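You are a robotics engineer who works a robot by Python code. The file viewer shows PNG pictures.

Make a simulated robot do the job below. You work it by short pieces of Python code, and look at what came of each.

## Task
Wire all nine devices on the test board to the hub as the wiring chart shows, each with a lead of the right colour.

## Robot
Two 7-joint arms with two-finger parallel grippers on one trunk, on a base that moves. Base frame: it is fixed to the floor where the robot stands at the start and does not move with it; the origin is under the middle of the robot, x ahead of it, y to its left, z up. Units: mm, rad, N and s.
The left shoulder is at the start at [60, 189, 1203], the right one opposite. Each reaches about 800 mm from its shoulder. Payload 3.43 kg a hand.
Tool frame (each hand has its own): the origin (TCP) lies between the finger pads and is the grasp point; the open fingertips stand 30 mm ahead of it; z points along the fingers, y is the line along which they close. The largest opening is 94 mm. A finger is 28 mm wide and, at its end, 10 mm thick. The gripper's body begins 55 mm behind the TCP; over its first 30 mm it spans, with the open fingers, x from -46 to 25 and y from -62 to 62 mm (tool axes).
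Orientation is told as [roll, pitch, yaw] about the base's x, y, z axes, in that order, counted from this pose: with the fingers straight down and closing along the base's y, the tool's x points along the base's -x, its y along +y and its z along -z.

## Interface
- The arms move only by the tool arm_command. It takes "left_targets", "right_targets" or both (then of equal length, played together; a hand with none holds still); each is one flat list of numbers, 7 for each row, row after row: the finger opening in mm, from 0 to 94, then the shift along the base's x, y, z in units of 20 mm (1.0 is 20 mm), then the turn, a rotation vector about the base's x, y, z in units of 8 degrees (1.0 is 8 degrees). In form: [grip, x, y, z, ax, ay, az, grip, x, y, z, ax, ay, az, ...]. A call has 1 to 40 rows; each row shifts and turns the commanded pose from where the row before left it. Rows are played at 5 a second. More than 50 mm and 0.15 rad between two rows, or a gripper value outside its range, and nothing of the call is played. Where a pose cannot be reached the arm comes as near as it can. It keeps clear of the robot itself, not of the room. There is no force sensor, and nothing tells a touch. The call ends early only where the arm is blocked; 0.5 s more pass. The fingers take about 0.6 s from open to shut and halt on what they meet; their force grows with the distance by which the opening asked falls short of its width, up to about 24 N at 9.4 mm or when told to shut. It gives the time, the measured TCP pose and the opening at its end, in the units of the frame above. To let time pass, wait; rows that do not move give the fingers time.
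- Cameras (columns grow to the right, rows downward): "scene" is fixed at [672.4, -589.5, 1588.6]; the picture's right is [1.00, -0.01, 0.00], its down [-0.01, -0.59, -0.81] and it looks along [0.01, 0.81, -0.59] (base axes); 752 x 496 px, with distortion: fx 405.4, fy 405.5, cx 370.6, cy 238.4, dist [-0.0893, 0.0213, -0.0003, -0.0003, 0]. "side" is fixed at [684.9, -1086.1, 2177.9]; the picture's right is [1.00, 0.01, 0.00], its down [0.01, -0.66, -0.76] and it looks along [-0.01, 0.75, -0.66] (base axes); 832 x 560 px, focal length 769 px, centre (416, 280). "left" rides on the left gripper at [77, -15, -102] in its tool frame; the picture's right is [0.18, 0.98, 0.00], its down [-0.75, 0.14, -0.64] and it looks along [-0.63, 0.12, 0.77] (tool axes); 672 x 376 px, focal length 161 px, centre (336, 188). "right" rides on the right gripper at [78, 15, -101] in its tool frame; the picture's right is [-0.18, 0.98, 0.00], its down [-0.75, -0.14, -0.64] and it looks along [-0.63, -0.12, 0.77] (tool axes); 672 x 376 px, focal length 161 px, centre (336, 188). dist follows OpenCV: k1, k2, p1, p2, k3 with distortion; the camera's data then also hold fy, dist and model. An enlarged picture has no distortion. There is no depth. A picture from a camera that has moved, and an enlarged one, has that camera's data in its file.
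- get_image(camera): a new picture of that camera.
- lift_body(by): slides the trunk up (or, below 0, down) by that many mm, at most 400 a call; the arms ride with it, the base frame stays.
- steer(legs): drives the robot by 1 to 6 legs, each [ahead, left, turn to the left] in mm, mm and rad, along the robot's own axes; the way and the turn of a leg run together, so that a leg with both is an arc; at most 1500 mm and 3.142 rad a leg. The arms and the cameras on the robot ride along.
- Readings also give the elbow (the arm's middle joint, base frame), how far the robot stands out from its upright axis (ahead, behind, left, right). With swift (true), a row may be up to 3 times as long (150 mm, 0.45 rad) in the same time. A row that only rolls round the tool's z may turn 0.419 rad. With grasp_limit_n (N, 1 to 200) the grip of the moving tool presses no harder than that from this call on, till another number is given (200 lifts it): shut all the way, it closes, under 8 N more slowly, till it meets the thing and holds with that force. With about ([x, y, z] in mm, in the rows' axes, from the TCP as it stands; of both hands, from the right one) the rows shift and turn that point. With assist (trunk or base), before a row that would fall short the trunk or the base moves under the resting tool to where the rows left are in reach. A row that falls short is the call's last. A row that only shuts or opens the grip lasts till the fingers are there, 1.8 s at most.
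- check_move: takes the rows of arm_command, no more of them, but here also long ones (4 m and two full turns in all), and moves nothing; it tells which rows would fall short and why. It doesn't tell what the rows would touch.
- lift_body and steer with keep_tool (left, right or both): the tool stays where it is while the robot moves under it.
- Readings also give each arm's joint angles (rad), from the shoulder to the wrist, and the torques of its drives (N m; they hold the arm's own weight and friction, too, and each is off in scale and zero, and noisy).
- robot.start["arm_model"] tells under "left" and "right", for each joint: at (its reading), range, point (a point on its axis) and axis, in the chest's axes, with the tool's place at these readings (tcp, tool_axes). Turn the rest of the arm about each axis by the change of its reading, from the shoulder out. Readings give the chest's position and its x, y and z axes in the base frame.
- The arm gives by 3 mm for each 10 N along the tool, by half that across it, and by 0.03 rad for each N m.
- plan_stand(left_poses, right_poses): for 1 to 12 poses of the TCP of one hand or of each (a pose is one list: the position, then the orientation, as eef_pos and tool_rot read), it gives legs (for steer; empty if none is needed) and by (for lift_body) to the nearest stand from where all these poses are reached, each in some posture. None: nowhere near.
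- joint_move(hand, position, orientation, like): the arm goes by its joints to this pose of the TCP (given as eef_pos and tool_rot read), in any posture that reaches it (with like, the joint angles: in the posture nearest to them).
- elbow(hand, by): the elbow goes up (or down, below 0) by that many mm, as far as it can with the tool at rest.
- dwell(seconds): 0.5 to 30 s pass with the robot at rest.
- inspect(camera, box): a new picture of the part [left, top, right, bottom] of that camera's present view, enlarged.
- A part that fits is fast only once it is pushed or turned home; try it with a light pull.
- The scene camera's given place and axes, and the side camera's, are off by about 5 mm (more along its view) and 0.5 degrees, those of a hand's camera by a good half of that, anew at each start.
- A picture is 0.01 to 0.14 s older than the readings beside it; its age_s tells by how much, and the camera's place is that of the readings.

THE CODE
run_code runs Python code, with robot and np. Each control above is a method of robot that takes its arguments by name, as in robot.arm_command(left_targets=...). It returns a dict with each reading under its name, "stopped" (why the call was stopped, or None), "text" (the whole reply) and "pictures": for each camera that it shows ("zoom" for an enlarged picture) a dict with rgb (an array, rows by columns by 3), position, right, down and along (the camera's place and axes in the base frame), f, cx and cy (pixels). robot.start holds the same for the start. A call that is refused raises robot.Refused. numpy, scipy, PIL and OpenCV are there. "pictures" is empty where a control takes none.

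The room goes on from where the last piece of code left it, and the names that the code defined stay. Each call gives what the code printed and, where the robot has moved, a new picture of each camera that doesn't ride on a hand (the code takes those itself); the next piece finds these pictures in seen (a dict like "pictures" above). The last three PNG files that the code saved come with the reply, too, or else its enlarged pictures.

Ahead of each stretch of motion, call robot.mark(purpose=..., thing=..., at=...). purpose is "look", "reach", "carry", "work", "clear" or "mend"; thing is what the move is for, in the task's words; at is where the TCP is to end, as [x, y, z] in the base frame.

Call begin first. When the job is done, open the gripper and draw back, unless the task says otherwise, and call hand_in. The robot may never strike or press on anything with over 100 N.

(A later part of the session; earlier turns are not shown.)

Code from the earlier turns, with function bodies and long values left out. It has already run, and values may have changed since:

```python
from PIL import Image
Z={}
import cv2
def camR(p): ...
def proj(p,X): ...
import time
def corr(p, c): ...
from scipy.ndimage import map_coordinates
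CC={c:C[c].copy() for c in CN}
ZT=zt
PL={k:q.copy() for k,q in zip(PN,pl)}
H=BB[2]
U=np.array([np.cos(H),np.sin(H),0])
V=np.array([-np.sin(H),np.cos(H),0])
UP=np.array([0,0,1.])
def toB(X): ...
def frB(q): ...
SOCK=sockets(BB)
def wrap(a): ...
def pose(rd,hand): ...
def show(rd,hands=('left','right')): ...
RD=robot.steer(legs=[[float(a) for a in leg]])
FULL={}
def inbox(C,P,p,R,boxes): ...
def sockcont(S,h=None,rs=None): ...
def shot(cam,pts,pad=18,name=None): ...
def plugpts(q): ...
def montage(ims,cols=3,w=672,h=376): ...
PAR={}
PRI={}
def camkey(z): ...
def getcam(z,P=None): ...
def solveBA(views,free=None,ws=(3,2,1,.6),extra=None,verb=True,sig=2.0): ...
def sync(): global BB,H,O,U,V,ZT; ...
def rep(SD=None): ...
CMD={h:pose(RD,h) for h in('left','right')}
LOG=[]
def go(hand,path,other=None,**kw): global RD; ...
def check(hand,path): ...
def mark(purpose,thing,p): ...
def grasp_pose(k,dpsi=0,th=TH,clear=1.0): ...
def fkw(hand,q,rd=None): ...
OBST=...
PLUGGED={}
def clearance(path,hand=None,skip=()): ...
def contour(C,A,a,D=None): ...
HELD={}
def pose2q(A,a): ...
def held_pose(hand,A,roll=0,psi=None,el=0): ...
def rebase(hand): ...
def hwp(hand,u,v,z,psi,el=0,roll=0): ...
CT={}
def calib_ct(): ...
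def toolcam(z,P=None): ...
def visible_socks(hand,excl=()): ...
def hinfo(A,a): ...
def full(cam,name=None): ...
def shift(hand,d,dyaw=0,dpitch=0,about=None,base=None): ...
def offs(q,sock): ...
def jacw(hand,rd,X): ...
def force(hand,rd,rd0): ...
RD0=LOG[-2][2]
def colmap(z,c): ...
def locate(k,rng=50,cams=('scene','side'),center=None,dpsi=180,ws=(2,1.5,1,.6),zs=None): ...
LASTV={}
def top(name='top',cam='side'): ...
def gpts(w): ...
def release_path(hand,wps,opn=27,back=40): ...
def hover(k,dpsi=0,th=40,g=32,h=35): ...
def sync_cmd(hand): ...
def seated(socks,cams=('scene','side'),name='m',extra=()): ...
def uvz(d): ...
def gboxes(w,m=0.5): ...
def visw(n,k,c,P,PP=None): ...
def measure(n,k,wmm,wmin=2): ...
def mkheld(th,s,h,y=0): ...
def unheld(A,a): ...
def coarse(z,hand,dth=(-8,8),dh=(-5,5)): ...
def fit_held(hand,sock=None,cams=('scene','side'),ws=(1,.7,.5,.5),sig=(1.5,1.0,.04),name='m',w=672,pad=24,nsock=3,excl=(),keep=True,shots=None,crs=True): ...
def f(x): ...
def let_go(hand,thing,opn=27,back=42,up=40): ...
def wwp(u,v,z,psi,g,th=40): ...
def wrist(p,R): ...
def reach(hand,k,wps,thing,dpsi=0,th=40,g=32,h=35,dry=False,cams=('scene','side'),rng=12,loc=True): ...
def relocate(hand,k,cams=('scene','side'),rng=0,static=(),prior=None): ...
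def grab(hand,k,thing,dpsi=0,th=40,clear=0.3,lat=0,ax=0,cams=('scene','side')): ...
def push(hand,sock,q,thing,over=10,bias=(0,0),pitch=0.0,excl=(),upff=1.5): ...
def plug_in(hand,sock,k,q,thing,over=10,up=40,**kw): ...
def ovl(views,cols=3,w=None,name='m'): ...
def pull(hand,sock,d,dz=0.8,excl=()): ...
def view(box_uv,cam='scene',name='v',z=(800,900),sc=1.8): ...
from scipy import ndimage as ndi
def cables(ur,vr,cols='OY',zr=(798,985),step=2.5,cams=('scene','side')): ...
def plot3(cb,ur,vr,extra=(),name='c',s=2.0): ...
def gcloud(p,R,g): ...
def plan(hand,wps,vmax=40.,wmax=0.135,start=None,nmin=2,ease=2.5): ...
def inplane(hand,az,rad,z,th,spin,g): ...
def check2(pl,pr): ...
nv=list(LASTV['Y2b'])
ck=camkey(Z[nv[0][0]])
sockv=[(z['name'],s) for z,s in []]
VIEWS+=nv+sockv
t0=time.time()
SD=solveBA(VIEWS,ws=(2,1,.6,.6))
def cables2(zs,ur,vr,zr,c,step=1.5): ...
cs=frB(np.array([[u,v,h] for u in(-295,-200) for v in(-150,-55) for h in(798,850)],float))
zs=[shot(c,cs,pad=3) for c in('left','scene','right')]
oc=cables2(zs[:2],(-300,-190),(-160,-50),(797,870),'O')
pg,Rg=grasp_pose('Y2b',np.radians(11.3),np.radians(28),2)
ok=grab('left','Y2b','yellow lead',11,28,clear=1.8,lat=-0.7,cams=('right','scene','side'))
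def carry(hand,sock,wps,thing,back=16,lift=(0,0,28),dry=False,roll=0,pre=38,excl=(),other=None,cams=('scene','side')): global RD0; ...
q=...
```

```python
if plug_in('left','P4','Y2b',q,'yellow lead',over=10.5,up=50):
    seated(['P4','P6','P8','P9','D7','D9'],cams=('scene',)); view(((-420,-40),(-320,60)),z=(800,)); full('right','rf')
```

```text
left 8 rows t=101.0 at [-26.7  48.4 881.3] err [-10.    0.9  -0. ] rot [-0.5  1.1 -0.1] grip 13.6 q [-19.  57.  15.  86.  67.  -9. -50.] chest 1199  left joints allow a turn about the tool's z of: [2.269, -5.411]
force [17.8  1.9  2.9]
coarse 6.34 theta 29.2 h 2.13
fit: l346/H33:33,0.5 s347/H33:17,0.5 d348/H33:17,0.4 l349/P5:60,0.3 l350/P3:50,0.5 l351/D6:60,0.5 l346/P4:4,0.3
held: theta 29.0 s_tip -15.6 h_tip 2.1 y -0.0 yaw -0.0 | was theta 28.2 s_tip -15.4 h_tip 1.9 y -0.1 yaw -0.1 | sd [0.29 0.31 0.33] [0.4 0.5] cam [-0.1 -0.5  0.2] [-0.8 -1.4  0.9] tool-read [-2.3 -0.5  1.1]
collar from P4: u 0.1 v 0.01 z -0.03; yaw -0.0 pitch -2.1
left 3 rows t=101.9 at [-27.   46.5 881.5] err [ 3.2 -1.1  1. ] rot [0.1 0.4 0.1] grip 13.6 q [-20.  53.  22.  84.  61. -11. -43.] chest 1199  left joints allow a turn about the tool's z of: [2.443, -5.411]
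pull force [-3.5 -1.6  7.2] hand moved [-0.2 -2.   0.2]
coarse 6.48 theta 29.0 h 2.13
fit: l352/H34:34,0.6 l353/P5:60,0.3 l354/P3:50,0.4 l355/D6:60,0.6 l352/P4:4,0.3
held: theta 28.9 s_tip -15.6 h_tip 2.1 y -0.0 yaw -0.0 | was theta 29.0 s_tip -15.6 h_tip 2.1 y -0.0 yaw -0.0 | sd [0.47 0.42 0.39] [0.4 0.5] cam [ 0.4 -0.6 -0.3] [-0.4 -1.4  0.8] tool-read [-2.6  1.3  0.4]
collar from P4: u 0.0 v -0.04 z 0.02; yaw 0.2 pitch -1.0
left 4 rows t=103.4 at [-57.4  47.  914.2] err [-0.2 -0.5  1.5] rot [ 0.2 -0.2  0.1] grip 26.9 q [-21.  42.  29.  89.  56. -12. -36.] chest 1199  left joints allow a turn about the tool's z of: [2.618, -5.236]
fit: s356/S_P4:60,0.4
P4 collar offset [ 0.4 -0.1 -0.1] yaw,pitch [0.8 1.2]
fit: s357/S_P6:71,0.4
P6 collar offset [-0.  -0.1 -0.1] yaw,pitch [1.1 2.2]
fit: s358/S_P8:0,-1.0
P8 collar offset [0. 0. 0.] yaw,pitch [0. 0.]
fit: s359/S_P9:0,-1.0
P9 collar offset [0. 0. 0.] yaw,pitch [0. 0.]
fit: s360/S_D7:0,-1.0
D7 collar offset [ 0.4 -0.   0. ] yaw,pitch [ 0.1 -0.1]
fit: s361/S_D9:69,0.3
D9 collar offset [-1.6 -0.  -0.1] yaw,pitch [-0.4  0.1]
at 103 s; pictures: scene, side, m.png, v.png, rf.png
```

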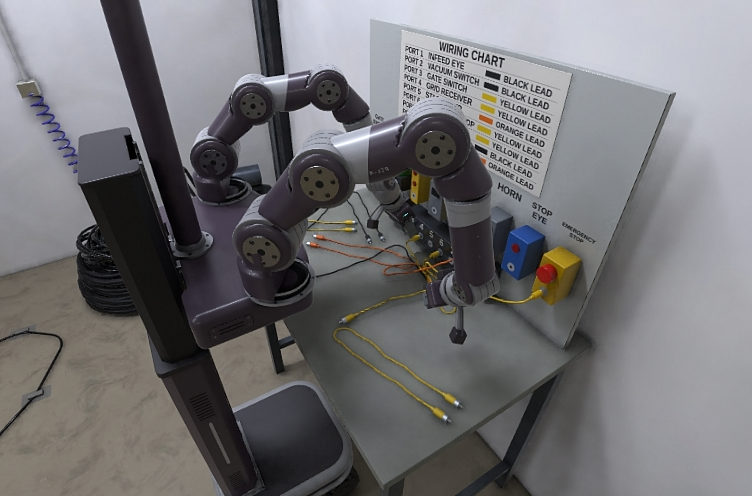

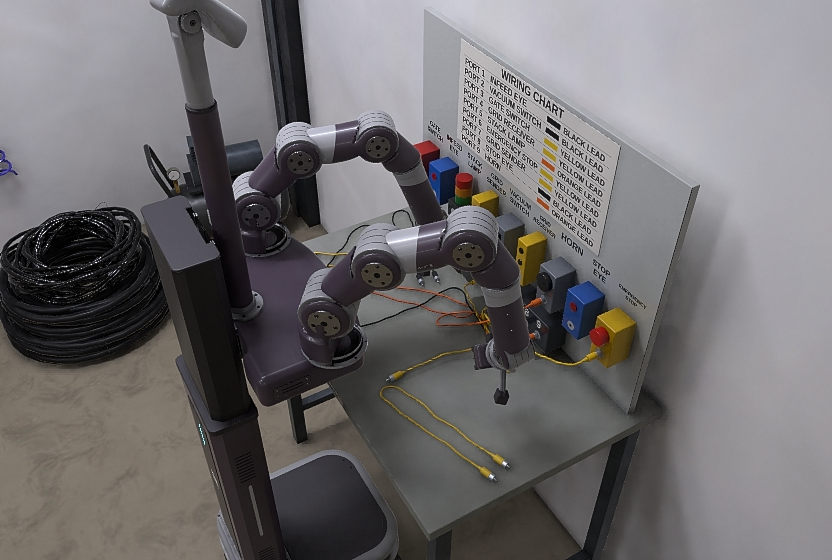

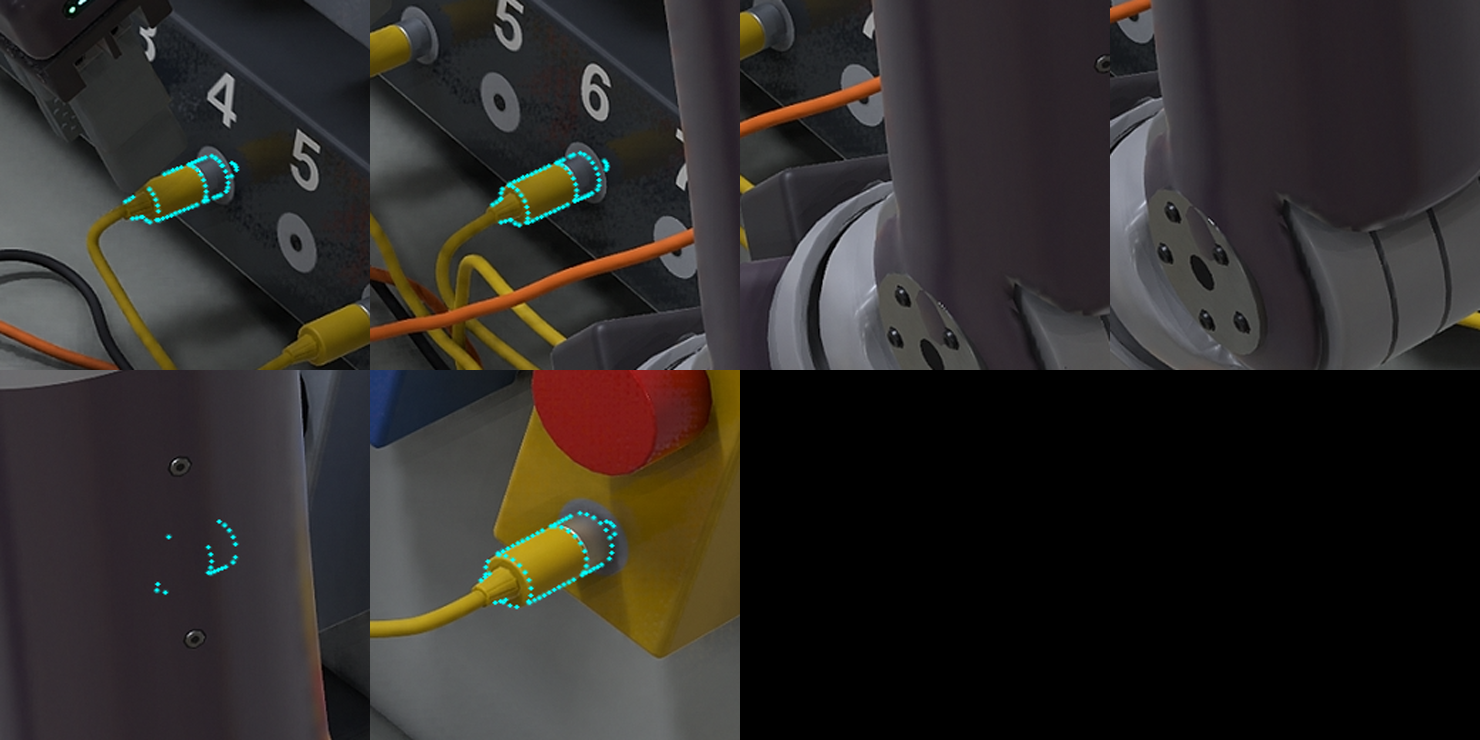

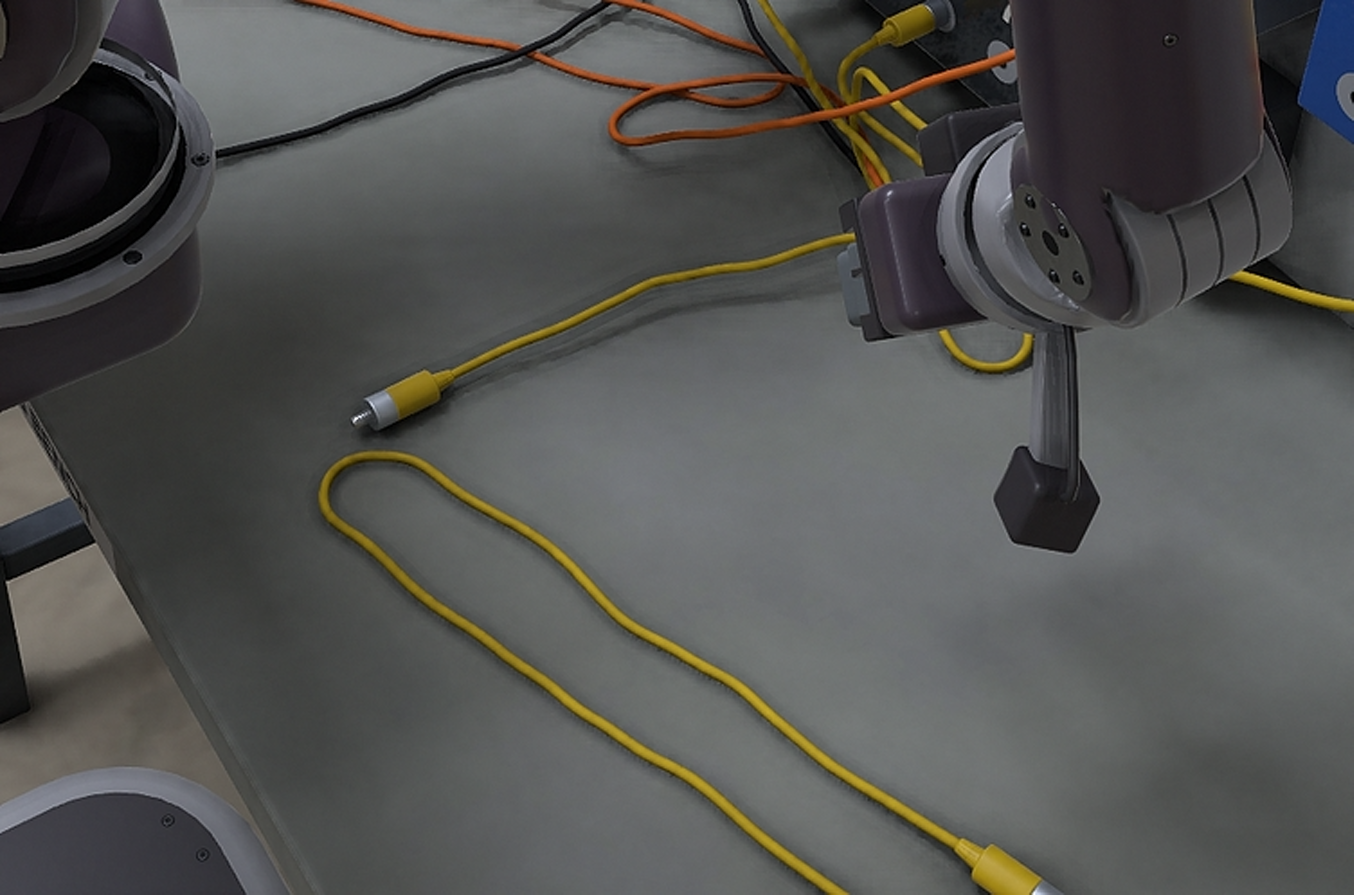

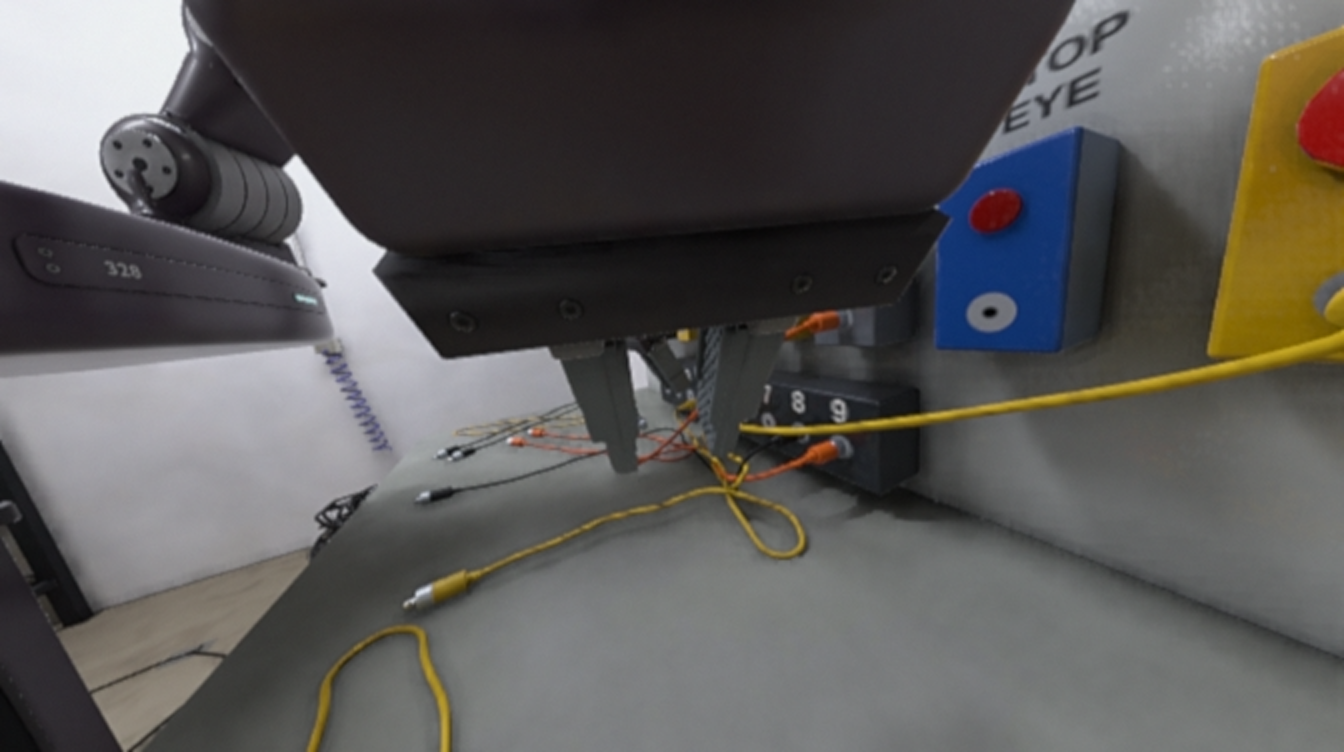

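```python
def crop(z,X,half=22,S=370,P=None):
    c=getcam(z); m=proj(c,X)[0]; sc_=c['f']/((X-c['position'])@camR(c)[2]); k=S/(2*half*sc_)
    M=np.array([[k,0,S/2-k*m[0]],[0,k,S/2-k*m[1]]]); im=cv2.warpAffine(z['rgb'],M,(S,S),flags=cv2.INTER_CUBIC)
    if P is not None:
        for q in proj(c,P)*k+M[:,2]: cv2.circle(im,(int(q[0]*16),int(q[1]*16)),14,(0,255,255),-1,cv2.LINE_AA,4)
    return im
def seatimg(s,z):
    c=getcam(z); P,T,L=contour(c['position'],SOCK[s],U); P=np.vstack([P[(L=='band')|(L=='back')],sockcont(SOCK[s])[0][:40:2]])
    return crop(z,SOCK[s]-12*U,26,P=P)
Z['se'].update(cam='scene',rd=robot.start,t=0)
ims=[seatimg('D9',Z['se']),seatimg('D9',Z['s259']),seatimg('D9',Z['s361']),seatimg('P6',Z['s357'])]
ims+=[seatimg('D9',Z['d260']),seatimg('D9',shot('side',plugpts(PAR['S_D9']))),seatimg('D7',shot('right',plugpts(PAR['S_D7']))),seatimg('P9',shot('right',plugpts(PAR['S_P9'])))]
Image.fromarray(montage(ims,4,370)).save('m.png')
zl=shot('left',frB(np.array([[u,v,h] for u in(-90,0) for v in(-220,20) for h in(800,900)],float)),pad=3)
zr=shot('right',frB(np.array([[u,v,h] for u in(-200,0) for v in(-220,20) for h in(800,900)],float)),pad=3)
Image.fromarray(montage([zl['rgb'][::-1,::-1],zr['rgb'][::-1,::-1]],2,752)).save('m2.png')
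```

```text
at 103 s; pictures: m.png, m2.png
```

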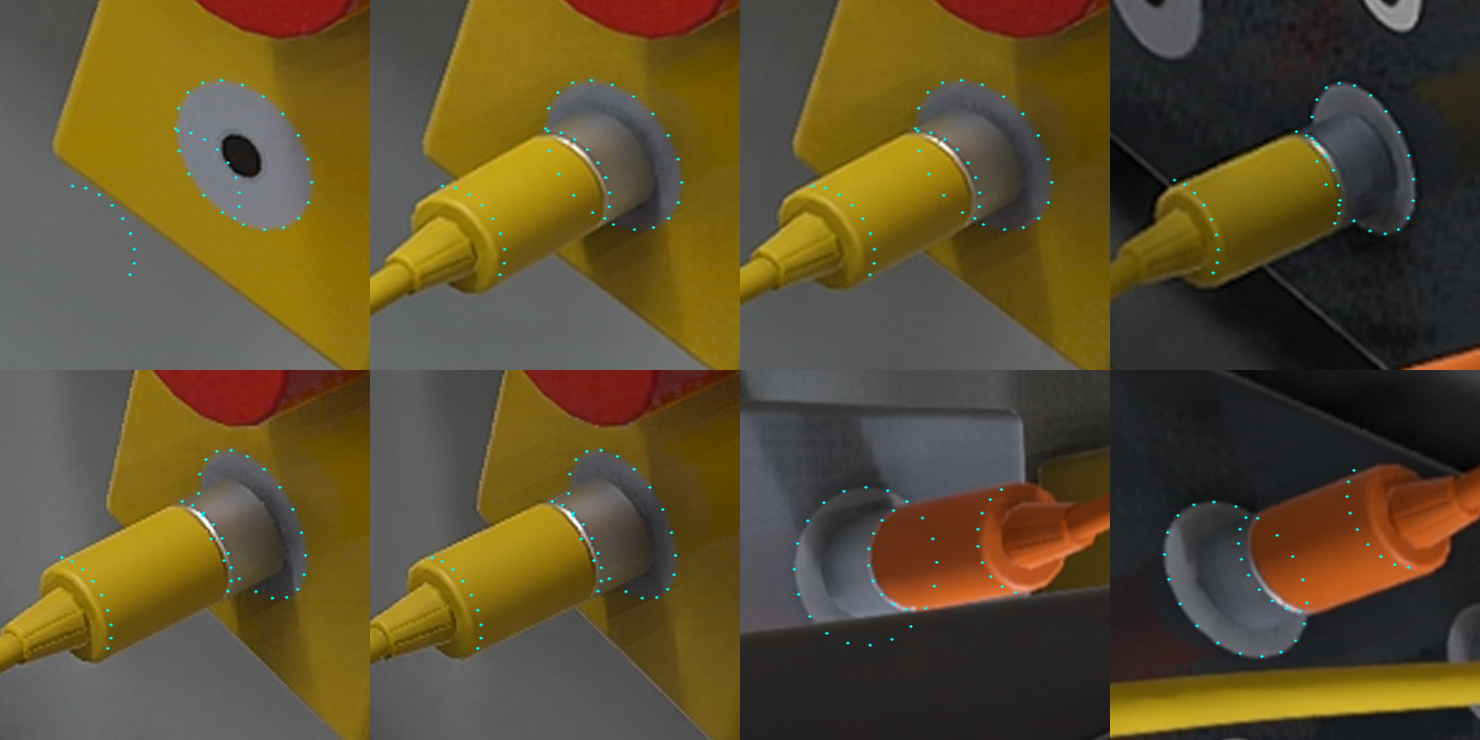

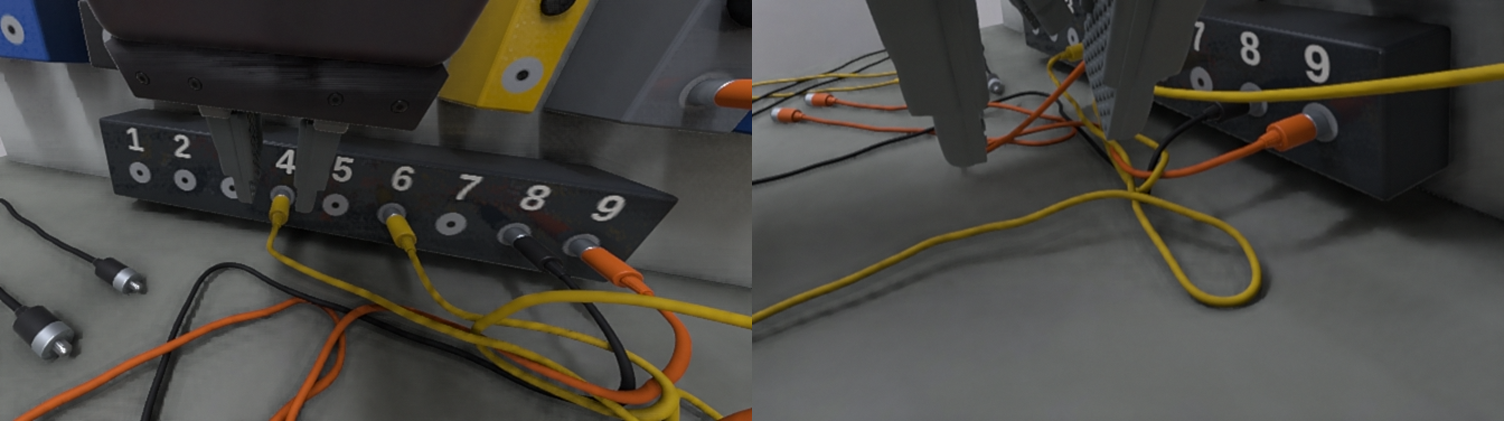

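```python
locate('Y2a',25,center=(-358,-115))
def trace(zs,ur,vr,zr,cols='OY',step=2.0,need=None):
    G=np.stack(np.meshgrid(np.arange(*ur,step),np.arange(*vr,step),np.arange(*zr,step),indexing='ij'),-1).reshape(-1,3); X=frB(G); out={}; info=[]
    for z in zs:
        cc=getcam(z); uv=proj(cc,X); Hh,Ww=z['rgb'].shape[:2]; vis=(uv[:,0]>0)&(uv[:,0]<Ww-1)&(uv[:,1]>0)&(uv[:,1]<Hh-1)&((X-cc['position'])@camR(cc)[2]>20); info.append((cc,uv,vis))
    for c in cols:
        hit=np.array([(map_coordinates(ndi.binary_dilation(colmap(z,c)>0.5).astype(np.float32),uv.T[::-1],order=0)>0.5)&vis for z,(cc,uv,vis) in zip(zs,info)])
        cand=np.where(hit.sum(0)>=2)[0]; good=np.ones(len(cand),bool)
        for z,(cc,uv,vis),hh in zip(zs,info,hit):
            hid=~vis[cand]
            for h in('left','right'):
                ps=pose(z['rd'],h); hid|=inbox(cc['position'],X[cand],*ps,gboxes(z['rd'][h+'_grip_width'],2.5))
                pts=fkw(h,z['rd'][h+'_joint angles'],z['rd'])[2]
                if z['cam'] in('scene','side'):
                    d=X[cand]-cc['position']; d/=np.linalg.norm(d,axis=1)[:,None]
                    for a,b in zip(pts[1:5],pts[2:6]):
                        for t in np.linspace(0,1,6): w=a+(b-a)*t-cc['position']; hid|=np.linalg.norm(np.cross(d,w),axis=1)<50
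            other=np.zeros(len(cand),bool)
            for c2 in 'OY':
                if c2!=c: other|=map_coordinates(colmap(z,c2),uv[cand].T[::-1],order=0)>0.5
            good&=hh[cand]|hid|other
        out[c]=G[cand[good]]
    return out
cs=frB(np.array([[u,v,h] for u in(-260,-30) for v in(-260,70) for h in(798,975)],float))
zs=[shot(c,cs,pad=3) for c in('left','right','scene')]
cb=trace(zs,(-260,-25),(-270,70),(799,980)); plot3(cb,(-270,0),(-280,80),s=2.4)
```

```text
fit: 
Y2a score 15.8 [-357.  -100.8  805.4] [-176.9    0.3] moved 35.3
at 103 s; pictures: c.png
```

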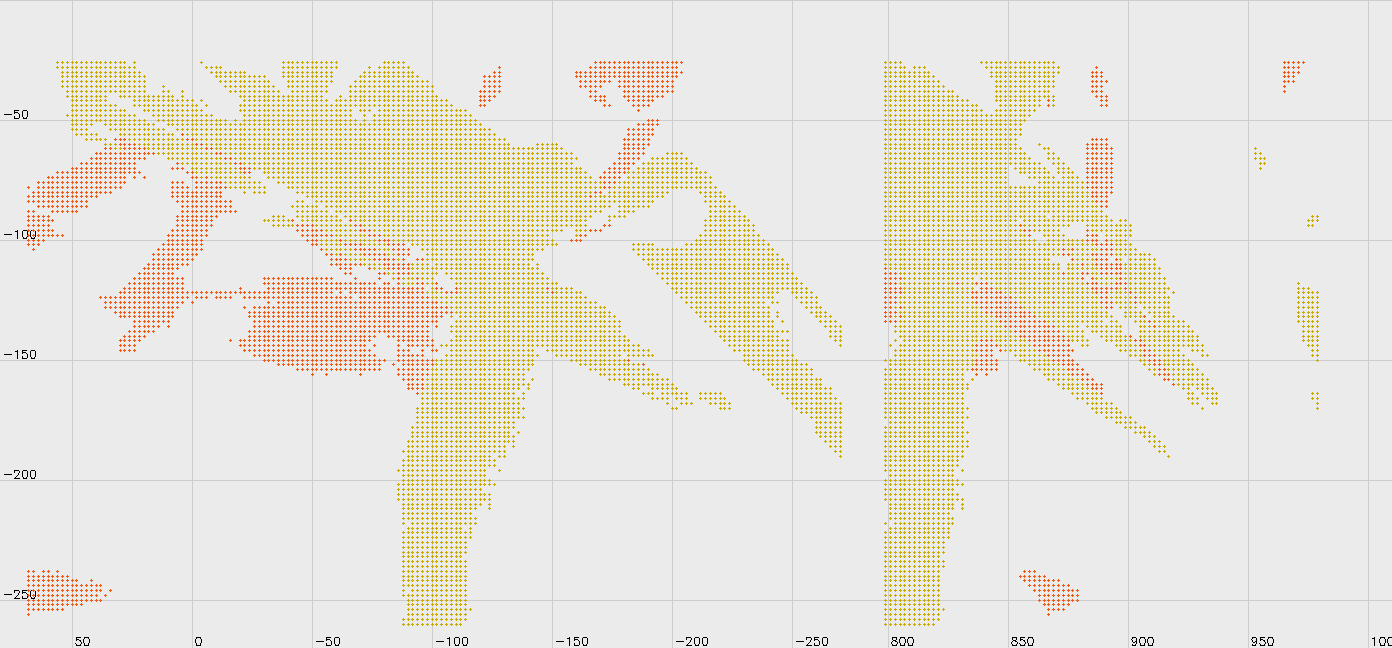

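```python
zA=shot('scene',frB(np.array([[u,v,h] for u in(-200,-20) for v in(-130,30) for h in(810,880)],float)),pad=3)
zB=shot('left',frB(np.array([[u,v,h] for u in(-110,-20) for v in(-170,10) for h in(810,880)],float)),pad=3)
Image.fromarray(np.hstack([zA['rgb'],np.pad(zB['rgb'],((0,497-376),(0,0),(0,0)))])).save('m.png')
```

```text
at 103 s; pictures: m.png
```

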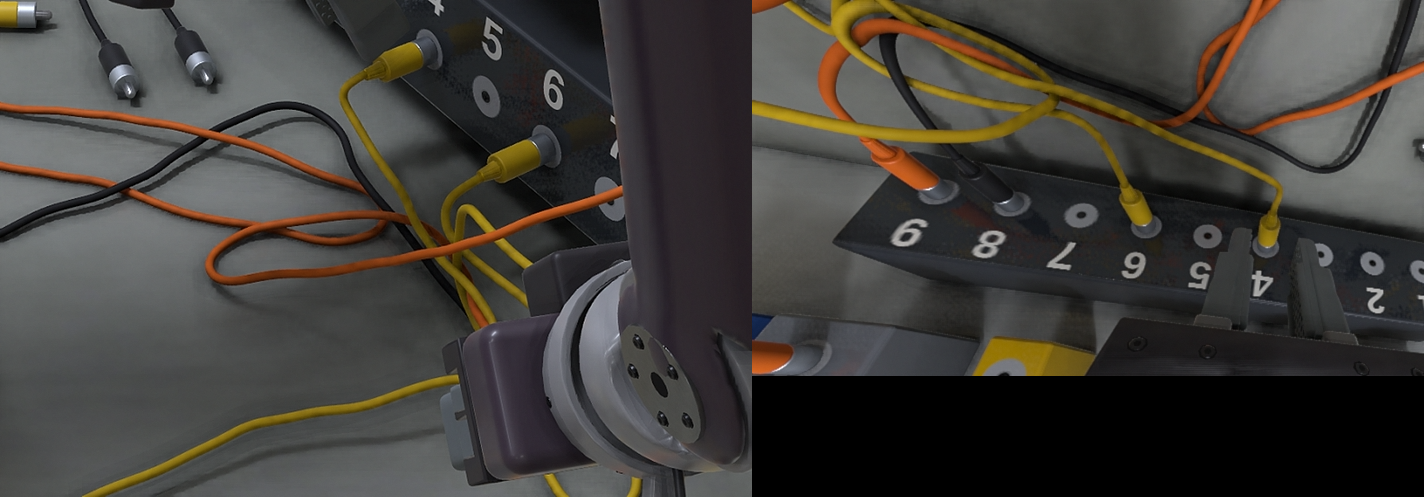

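```python
import inspect as _i
names=['show','wp','wwp','hwp','wrist','plan','go','check','check2','clearance','ikw','margin','bestq','mark','hover','grasp_pose','locate','reach','relocate','grab','carry','plug_in','push','pull','let_go','fit_held','force','seated','seatimg','view','top','shot','full','tri','getcam','toolcam']
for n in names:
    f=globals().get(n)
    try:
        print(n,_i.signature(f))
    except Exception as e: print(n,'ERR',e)
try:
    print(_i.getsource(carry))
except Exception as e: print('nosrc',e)
print(PLUGGED)
for k,v in PAR.items(): print(k,np.round(v,2))
show(RD)
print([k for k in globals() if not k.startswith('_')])
```

```text
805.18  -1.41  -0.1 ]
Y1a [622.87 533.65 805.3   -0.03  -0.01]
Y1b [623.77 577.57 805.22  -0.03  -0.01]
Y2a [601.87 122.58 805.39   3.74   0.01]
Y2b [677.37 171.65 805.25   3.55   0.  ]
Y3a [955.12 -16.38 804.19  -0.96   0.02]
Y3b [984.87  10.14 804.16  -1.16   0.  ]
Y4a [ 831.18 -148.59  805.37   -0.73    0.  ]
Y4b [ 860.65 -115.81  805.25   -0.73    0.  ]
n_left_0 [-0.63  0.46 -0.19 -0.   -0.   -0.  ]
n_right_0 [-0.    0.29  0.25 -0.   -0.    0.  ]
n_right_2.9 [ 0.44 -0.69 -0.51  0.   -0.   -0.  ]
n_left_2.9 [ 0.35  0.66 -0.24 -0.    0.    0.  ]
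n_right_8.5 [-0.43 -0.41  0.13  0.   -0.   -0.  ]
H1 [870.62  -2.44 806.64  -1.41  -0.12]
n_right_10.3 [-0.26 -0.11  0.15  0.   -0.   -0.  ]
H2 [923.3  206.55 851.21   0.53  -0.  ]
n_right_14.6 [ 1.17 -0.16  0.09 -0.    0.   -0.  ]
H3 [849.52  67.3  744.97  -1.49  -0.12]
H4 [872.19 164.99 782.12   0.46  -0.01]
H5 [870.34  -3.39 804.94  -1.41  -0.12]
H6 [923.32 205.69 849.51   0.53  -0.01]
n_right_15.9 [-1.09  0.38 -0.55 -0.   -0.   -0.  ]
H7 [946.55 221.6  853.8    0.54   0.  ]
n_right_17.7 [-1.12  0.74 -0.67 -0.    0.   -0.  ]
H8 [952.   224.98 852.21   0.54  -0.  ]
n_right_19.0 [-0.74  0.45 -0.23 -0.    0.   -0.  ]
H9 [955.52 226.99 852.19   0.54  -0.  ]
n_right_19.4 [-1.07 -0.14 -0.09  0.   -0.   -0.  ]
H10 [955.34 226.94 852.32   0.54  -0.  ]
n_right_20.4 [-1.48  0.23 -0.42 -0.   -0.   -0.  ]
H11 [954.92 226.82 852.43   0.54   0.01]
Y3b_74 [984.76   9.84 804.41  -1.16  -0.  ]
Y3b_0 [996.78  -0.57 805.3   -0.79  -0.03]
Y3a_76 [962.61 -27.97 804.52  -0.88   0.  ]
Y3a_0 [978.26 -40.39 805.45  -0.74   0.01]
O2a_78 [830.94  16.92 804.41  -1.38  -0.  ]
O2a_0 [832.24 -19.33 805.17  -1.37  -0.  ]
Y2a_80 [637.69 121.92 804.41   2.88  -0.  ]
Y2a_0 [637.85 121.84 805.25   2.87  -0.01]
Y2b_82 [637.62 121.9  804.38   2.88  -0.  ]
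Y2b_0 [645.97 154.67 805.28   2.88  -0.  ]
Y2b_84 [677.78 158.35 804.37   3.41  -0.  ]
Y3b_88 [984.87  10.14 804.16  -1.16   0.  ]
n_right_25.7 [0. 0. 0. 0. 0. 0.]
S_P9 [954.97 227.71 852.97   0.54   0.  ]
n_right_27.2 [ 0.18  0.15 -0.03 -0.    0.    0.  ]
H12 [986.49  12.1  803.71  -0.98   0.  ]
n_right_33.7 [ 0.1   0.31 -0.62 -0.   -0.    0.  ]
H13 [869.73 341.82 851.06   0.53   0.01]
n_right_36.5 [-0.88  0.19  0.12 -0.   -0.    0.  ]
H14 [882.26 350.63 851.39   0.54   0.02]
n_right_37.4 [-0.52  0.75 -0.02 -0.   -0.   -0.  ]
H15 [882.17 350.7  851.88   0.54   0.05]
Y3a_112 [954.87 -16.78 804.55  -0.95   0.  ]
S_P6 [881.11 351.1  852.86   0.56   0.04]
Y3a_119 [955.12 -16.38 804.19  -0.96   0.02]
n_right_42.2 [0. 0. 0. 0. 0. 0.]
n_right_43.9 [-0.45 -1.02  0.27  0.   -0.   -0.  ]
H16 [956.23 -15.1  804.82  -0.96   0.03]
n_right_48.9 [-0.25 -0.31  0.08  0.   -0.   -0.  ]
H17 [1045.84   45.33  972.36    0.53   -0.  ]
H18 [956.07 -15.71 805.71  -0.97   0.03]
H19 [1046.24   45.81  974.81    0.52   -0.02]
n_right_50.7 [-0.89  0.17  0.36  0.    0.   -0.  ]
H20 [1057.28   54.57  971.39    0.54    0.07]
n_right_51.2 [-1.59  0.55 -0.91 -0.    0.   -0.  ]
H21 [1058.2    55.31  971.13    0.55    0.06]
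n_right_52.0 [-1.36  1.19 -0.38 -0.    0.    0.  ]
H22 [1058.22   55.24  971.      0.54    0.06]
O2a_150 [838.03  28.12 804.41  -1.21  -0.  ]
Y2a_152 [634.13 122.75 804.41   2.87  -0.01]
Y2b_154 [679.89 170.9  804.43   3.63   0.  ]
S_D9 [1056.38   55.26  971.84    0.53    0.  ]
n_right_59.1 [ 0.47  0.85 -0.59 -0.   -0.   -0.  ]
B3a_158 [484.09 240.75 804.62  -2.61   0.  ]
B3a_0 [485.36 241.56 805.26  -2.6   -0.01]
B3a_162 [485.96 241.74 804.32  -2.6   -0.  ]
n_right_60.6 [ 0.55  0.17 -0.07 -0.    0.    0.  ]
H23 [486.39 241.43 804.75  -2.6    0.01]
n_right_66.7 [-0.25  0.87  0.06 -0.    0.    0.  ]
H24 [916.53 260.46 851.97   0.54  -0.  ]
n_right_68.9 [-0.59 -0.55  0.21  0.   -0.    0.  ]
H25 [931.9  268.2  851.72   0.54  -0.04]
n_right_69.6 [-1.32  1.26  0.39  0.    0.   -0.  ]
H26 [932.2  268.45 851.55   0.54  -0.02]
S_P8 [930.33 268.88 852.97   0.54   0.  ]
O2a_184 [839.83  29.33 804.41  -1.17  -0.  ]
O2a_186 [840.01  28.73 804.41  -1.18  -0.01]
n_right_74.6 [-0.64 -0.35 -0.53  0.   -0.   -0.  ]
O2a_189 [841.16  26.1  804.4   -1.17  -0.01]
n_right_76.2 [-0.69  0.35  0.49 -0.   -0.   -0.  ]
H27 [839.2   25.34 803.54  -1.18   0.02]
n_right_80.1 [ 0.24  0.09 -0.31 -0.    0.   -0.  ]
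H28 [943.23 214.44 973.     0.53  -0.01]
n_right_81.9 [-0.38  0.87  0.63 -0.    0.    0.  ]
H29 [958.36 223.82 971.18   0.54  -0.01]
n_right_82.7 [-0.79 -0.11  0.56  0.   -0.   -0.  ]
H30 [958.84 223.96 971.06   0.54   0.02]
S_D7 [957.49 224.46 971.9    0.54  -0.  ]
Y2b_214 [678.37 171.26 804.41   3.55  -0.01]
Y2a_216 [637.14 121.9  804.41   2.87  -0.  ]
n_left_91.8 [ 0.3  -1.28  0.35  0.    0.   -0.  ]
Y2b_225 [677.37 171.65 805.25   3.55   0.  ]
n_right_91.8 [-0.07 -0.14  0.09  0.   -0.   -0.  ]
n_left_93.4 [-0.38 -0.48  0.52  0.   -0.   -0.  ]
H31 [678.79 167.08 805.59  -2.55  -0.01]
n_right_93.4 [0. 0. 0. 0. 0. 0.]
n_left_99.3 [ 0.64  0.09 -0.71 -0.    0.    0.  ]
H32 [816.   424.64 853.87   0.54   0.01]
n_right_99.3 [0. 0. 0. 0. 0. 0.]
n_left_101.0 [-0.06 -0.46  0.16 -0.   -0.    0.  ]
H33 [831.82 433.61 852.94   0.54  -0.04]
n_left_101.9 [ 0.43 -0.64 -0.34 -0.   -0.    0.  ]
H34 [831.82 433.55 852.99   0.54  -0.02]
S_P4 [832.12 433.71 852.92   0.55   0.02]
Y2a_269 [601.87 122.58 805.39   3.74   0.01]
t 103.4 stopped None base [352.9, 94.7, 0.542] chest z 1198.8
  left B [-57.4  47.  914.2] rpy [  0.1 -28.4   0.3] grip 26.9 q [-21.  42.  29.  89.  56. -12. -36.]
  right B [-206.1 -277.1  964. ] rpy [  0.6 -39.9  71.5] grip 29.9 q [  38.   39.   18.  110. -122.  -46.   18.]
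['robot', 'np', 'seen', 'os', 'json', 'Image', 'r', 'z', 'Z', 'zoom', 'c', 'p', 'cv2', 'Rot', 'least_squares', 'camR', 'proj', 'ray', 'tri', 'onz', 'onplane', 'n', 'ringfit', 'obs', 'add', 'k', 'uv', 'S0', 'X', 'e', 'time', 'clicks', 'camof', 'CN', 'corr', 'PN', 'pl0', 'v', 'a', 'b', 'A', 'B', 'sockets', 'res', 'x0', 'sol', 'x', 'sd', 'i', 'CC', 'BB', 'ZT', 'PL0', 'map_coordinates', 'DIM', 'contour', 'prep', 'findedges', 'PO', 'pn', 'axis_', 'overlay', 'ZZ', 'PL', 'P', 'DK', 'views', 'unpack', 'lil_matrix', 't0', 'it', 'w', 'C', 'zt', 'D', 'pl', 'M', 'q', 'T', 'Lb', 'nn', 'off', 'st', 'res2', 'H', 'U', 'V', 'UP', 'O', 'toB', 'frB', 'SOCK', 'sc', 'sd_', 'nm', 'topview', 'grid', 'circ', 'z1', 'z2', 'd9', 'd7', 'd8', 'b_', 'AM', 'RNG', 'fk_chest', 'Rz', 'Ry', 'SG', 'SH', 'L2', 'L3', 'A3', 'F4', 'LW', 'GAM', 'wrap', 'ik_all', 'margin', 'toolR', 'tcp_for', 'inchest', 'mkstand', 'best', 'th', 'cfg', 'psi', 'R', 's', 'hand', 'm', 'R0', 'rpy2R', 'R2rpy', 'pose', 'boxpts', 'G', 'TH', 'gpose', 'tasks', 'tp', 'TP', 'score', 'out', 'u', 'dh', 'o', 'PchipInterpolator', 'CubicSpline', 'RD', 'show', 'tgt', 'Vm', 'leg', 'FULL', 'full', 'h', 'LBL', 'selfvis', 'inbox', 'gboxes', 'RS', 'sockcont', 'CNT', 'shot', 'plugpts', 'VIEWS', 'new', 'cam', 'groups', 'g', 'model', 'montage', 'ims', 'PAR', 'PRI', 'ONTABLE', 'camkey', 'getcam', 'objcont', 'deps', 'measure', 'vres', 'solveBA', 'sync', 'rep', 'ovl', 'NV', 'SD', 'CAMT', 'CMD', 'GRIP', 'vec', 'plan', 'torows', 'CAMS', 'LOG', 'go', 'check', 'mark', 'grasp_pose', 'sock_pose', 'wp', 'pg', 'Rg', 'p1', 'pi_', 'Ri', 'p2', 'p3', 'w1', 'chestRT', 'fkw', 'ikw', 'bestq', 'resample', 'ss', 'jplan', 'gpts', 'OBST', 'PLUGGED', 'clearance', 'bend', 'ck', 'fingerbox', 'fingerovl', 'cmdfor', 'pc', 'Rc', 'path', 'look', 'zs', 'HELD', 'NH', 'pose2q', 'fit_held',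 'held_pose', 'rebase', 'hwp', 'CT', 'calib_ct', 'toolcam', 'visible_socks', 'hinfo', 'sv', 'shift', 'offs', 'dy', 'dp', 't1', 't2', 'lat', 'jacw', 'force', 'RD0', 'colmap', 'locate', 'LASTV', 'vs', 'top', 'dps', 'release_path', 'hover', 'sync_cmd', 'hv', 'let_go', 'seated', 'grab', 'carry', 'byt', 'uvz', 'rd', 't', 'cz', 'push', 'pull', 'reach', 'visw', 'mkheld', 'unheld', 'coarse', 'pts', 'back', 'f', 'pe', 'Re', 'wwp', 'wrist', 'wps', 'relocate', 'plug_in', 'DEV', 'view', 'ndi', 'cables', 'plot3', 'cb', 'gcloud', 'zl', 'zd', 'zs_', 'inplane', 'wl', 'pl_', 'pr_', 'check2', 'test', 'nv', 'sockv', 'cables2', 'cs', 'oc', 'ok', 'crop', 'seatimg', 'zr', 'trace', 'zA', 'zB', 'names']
at 103 s; pictures: none, as the robot has not moved
```

```python
names=['show','wp','wwp','hwp','wrist','plan','go','check','check2','clearance','ikw','margin','bestq','mark','hover','grasp_pose','sock_pose','locate','reach','relocate','grab','carry','plug_in','push','pull','let_go','release_path','fit_held','held_pose','force','seated','seatimg','view','top','shot','full','tri','getcam','toolcam','trace','cables','cables2','plot3','gcloud','proj','ray','onz','toB','frB','toolR','zoom','topview','grid','fingerovl','coarse','mkheld','unheld','sync_cmd','torows','jplan','crop','montage','gpts','gboxes','selfvis']
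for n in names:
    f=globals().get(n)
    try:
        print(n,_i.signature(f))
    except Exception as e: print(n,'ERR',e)
print(PLUGGED)
print(OBST)
for k in PL: 
    q=PAR[k]; print(k,np.round(toB(q[:3]),1),round(np.degrees(wrap(q[3]-H))))
```

```text
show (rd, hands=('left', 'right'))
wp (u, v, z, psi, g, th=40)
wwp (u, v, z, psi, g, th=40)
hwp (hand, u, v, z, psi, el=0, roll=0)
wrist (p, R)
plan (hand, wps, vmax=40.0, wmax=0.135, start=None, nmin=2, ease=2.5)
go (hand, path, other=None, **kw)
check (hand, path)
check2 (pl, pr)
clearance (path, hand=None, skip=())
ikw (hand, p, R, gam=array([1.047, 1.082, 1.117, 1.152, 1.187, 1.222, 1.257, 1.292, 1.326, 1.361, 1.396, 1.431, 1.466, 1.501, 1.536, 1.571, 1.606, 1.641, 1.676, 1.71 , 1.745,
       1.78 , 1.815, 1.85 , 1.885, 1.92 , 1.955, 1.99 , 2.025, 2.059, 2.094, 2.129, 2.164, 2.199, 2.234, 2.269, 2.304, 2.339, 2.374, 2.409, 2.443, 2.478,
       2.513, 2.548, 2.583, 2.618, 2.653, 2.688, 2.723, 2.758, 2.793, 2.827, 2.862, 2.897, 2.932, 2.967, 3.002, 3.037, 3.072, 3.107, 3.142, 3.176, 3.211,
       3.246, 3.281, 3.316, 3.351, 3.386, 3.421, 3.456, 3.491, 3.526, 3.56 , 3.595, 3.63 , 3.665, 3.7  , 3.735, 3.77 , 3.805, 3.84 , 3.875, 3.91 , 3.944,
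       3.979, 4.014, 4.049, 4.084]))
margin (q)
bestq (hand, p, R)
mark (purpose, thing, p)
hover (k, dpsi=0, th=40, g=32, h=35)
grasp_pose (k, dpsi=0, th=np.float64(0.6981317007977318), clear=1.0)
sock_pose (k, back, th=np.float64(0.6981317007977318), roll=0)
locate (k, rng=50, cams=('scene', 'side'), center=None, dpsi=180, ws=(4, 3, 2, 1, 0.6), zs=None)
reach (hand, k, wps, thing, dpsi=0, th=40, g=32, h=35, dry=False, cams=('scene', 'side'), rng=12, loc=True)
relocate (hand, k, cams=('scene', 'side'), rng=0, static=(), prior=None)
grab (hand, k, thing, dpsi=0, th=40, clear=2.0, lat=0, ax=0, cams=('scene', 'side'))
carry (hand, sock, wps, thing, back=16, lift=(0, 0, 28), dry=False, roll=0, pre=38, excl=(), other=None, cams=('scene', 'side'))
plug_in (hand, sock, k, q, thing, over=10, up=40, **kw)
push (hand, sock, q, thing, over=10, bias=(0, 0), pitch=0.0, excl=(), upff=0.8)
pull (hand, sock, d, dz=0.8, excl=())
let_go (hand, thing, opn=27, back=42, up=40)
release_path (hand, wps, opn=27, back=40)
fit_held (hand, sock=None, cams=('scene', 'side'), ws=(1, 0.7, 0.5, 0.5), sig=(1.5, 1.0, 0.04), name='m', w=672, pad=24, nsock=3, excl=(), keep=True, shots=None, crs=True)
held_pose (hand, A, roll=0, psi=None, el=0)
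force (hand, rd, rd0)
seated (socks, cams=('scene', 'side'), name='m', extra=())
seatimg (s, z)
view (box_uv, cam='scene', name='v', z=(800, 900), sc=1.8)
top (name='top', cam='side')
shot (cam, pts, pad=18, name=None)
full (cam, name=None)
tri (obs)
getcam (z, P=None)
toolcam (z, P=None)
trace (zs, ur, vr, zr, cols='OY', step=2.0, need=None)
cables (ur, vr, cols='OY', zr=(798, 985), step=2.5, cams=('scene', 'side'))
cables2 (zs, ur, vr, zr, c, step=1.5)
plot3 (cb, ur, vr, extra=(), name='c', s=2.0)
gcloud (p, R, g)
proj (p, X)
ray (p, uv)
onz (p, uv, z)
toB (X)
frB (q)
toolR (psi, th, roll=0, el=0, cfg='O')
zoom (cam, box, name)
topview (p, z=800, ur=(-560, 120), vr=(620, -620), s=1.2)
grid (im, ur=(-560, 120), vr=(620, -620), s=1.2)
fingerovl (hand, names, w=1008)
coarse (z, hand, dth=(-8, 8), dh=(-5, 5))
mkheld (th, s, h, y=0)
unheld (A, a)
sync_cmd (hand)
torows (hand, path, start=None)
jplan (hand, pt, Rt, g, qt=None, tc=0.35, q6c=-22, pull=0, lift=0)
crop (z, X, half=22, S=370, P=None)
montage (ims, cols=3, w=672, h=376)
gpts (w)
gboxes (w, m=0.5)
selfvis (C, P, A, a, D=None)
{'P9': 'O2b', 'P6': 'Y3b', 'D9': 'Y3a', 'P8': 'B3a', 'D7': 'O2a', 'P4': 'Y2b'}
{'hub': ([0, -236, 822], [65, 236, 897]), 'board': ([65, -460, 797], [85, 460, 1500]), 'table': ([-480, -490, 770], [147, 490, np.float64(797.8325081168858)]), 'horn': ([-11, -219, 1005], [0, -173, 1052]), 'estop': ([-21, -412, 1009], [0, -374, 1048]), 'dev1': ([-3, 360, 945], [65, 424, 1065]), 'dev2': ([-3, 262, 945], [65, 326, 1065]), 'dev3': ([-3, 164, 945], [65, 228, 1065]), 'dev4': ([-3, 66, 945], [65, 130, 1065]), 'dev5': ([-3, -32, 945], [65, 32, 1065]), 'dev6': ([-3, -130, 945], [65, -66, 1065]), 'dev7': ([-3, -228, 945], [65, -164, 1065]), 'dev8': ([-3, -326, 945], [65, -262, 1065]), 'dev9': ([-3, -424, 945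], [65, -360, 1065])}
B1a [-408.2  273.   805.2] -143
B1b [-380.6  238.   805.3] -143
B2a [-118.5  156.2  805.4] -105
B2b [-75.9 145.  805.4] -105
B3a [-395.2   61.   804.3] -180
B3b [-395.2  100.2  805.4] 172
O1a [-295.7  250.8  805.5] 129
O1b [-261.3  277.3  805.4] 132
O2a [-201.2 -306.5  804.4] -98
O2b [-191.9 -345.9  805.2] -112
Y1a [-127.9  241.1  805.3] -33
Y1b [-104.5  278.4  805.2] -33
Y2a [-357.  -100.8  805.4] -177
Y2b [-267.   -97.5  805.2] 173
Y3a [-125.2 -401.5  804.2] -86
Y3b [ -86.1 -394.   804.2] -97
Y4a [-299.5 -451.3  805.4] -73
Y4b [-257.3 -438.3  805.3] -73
at 103 s; pictures: none, as the robot has not moved
```

```python
full('scene','a'); full('side','b'); full('left','c')
```

```text
at 103 s; pictures: a.png, b.png, c.png
```

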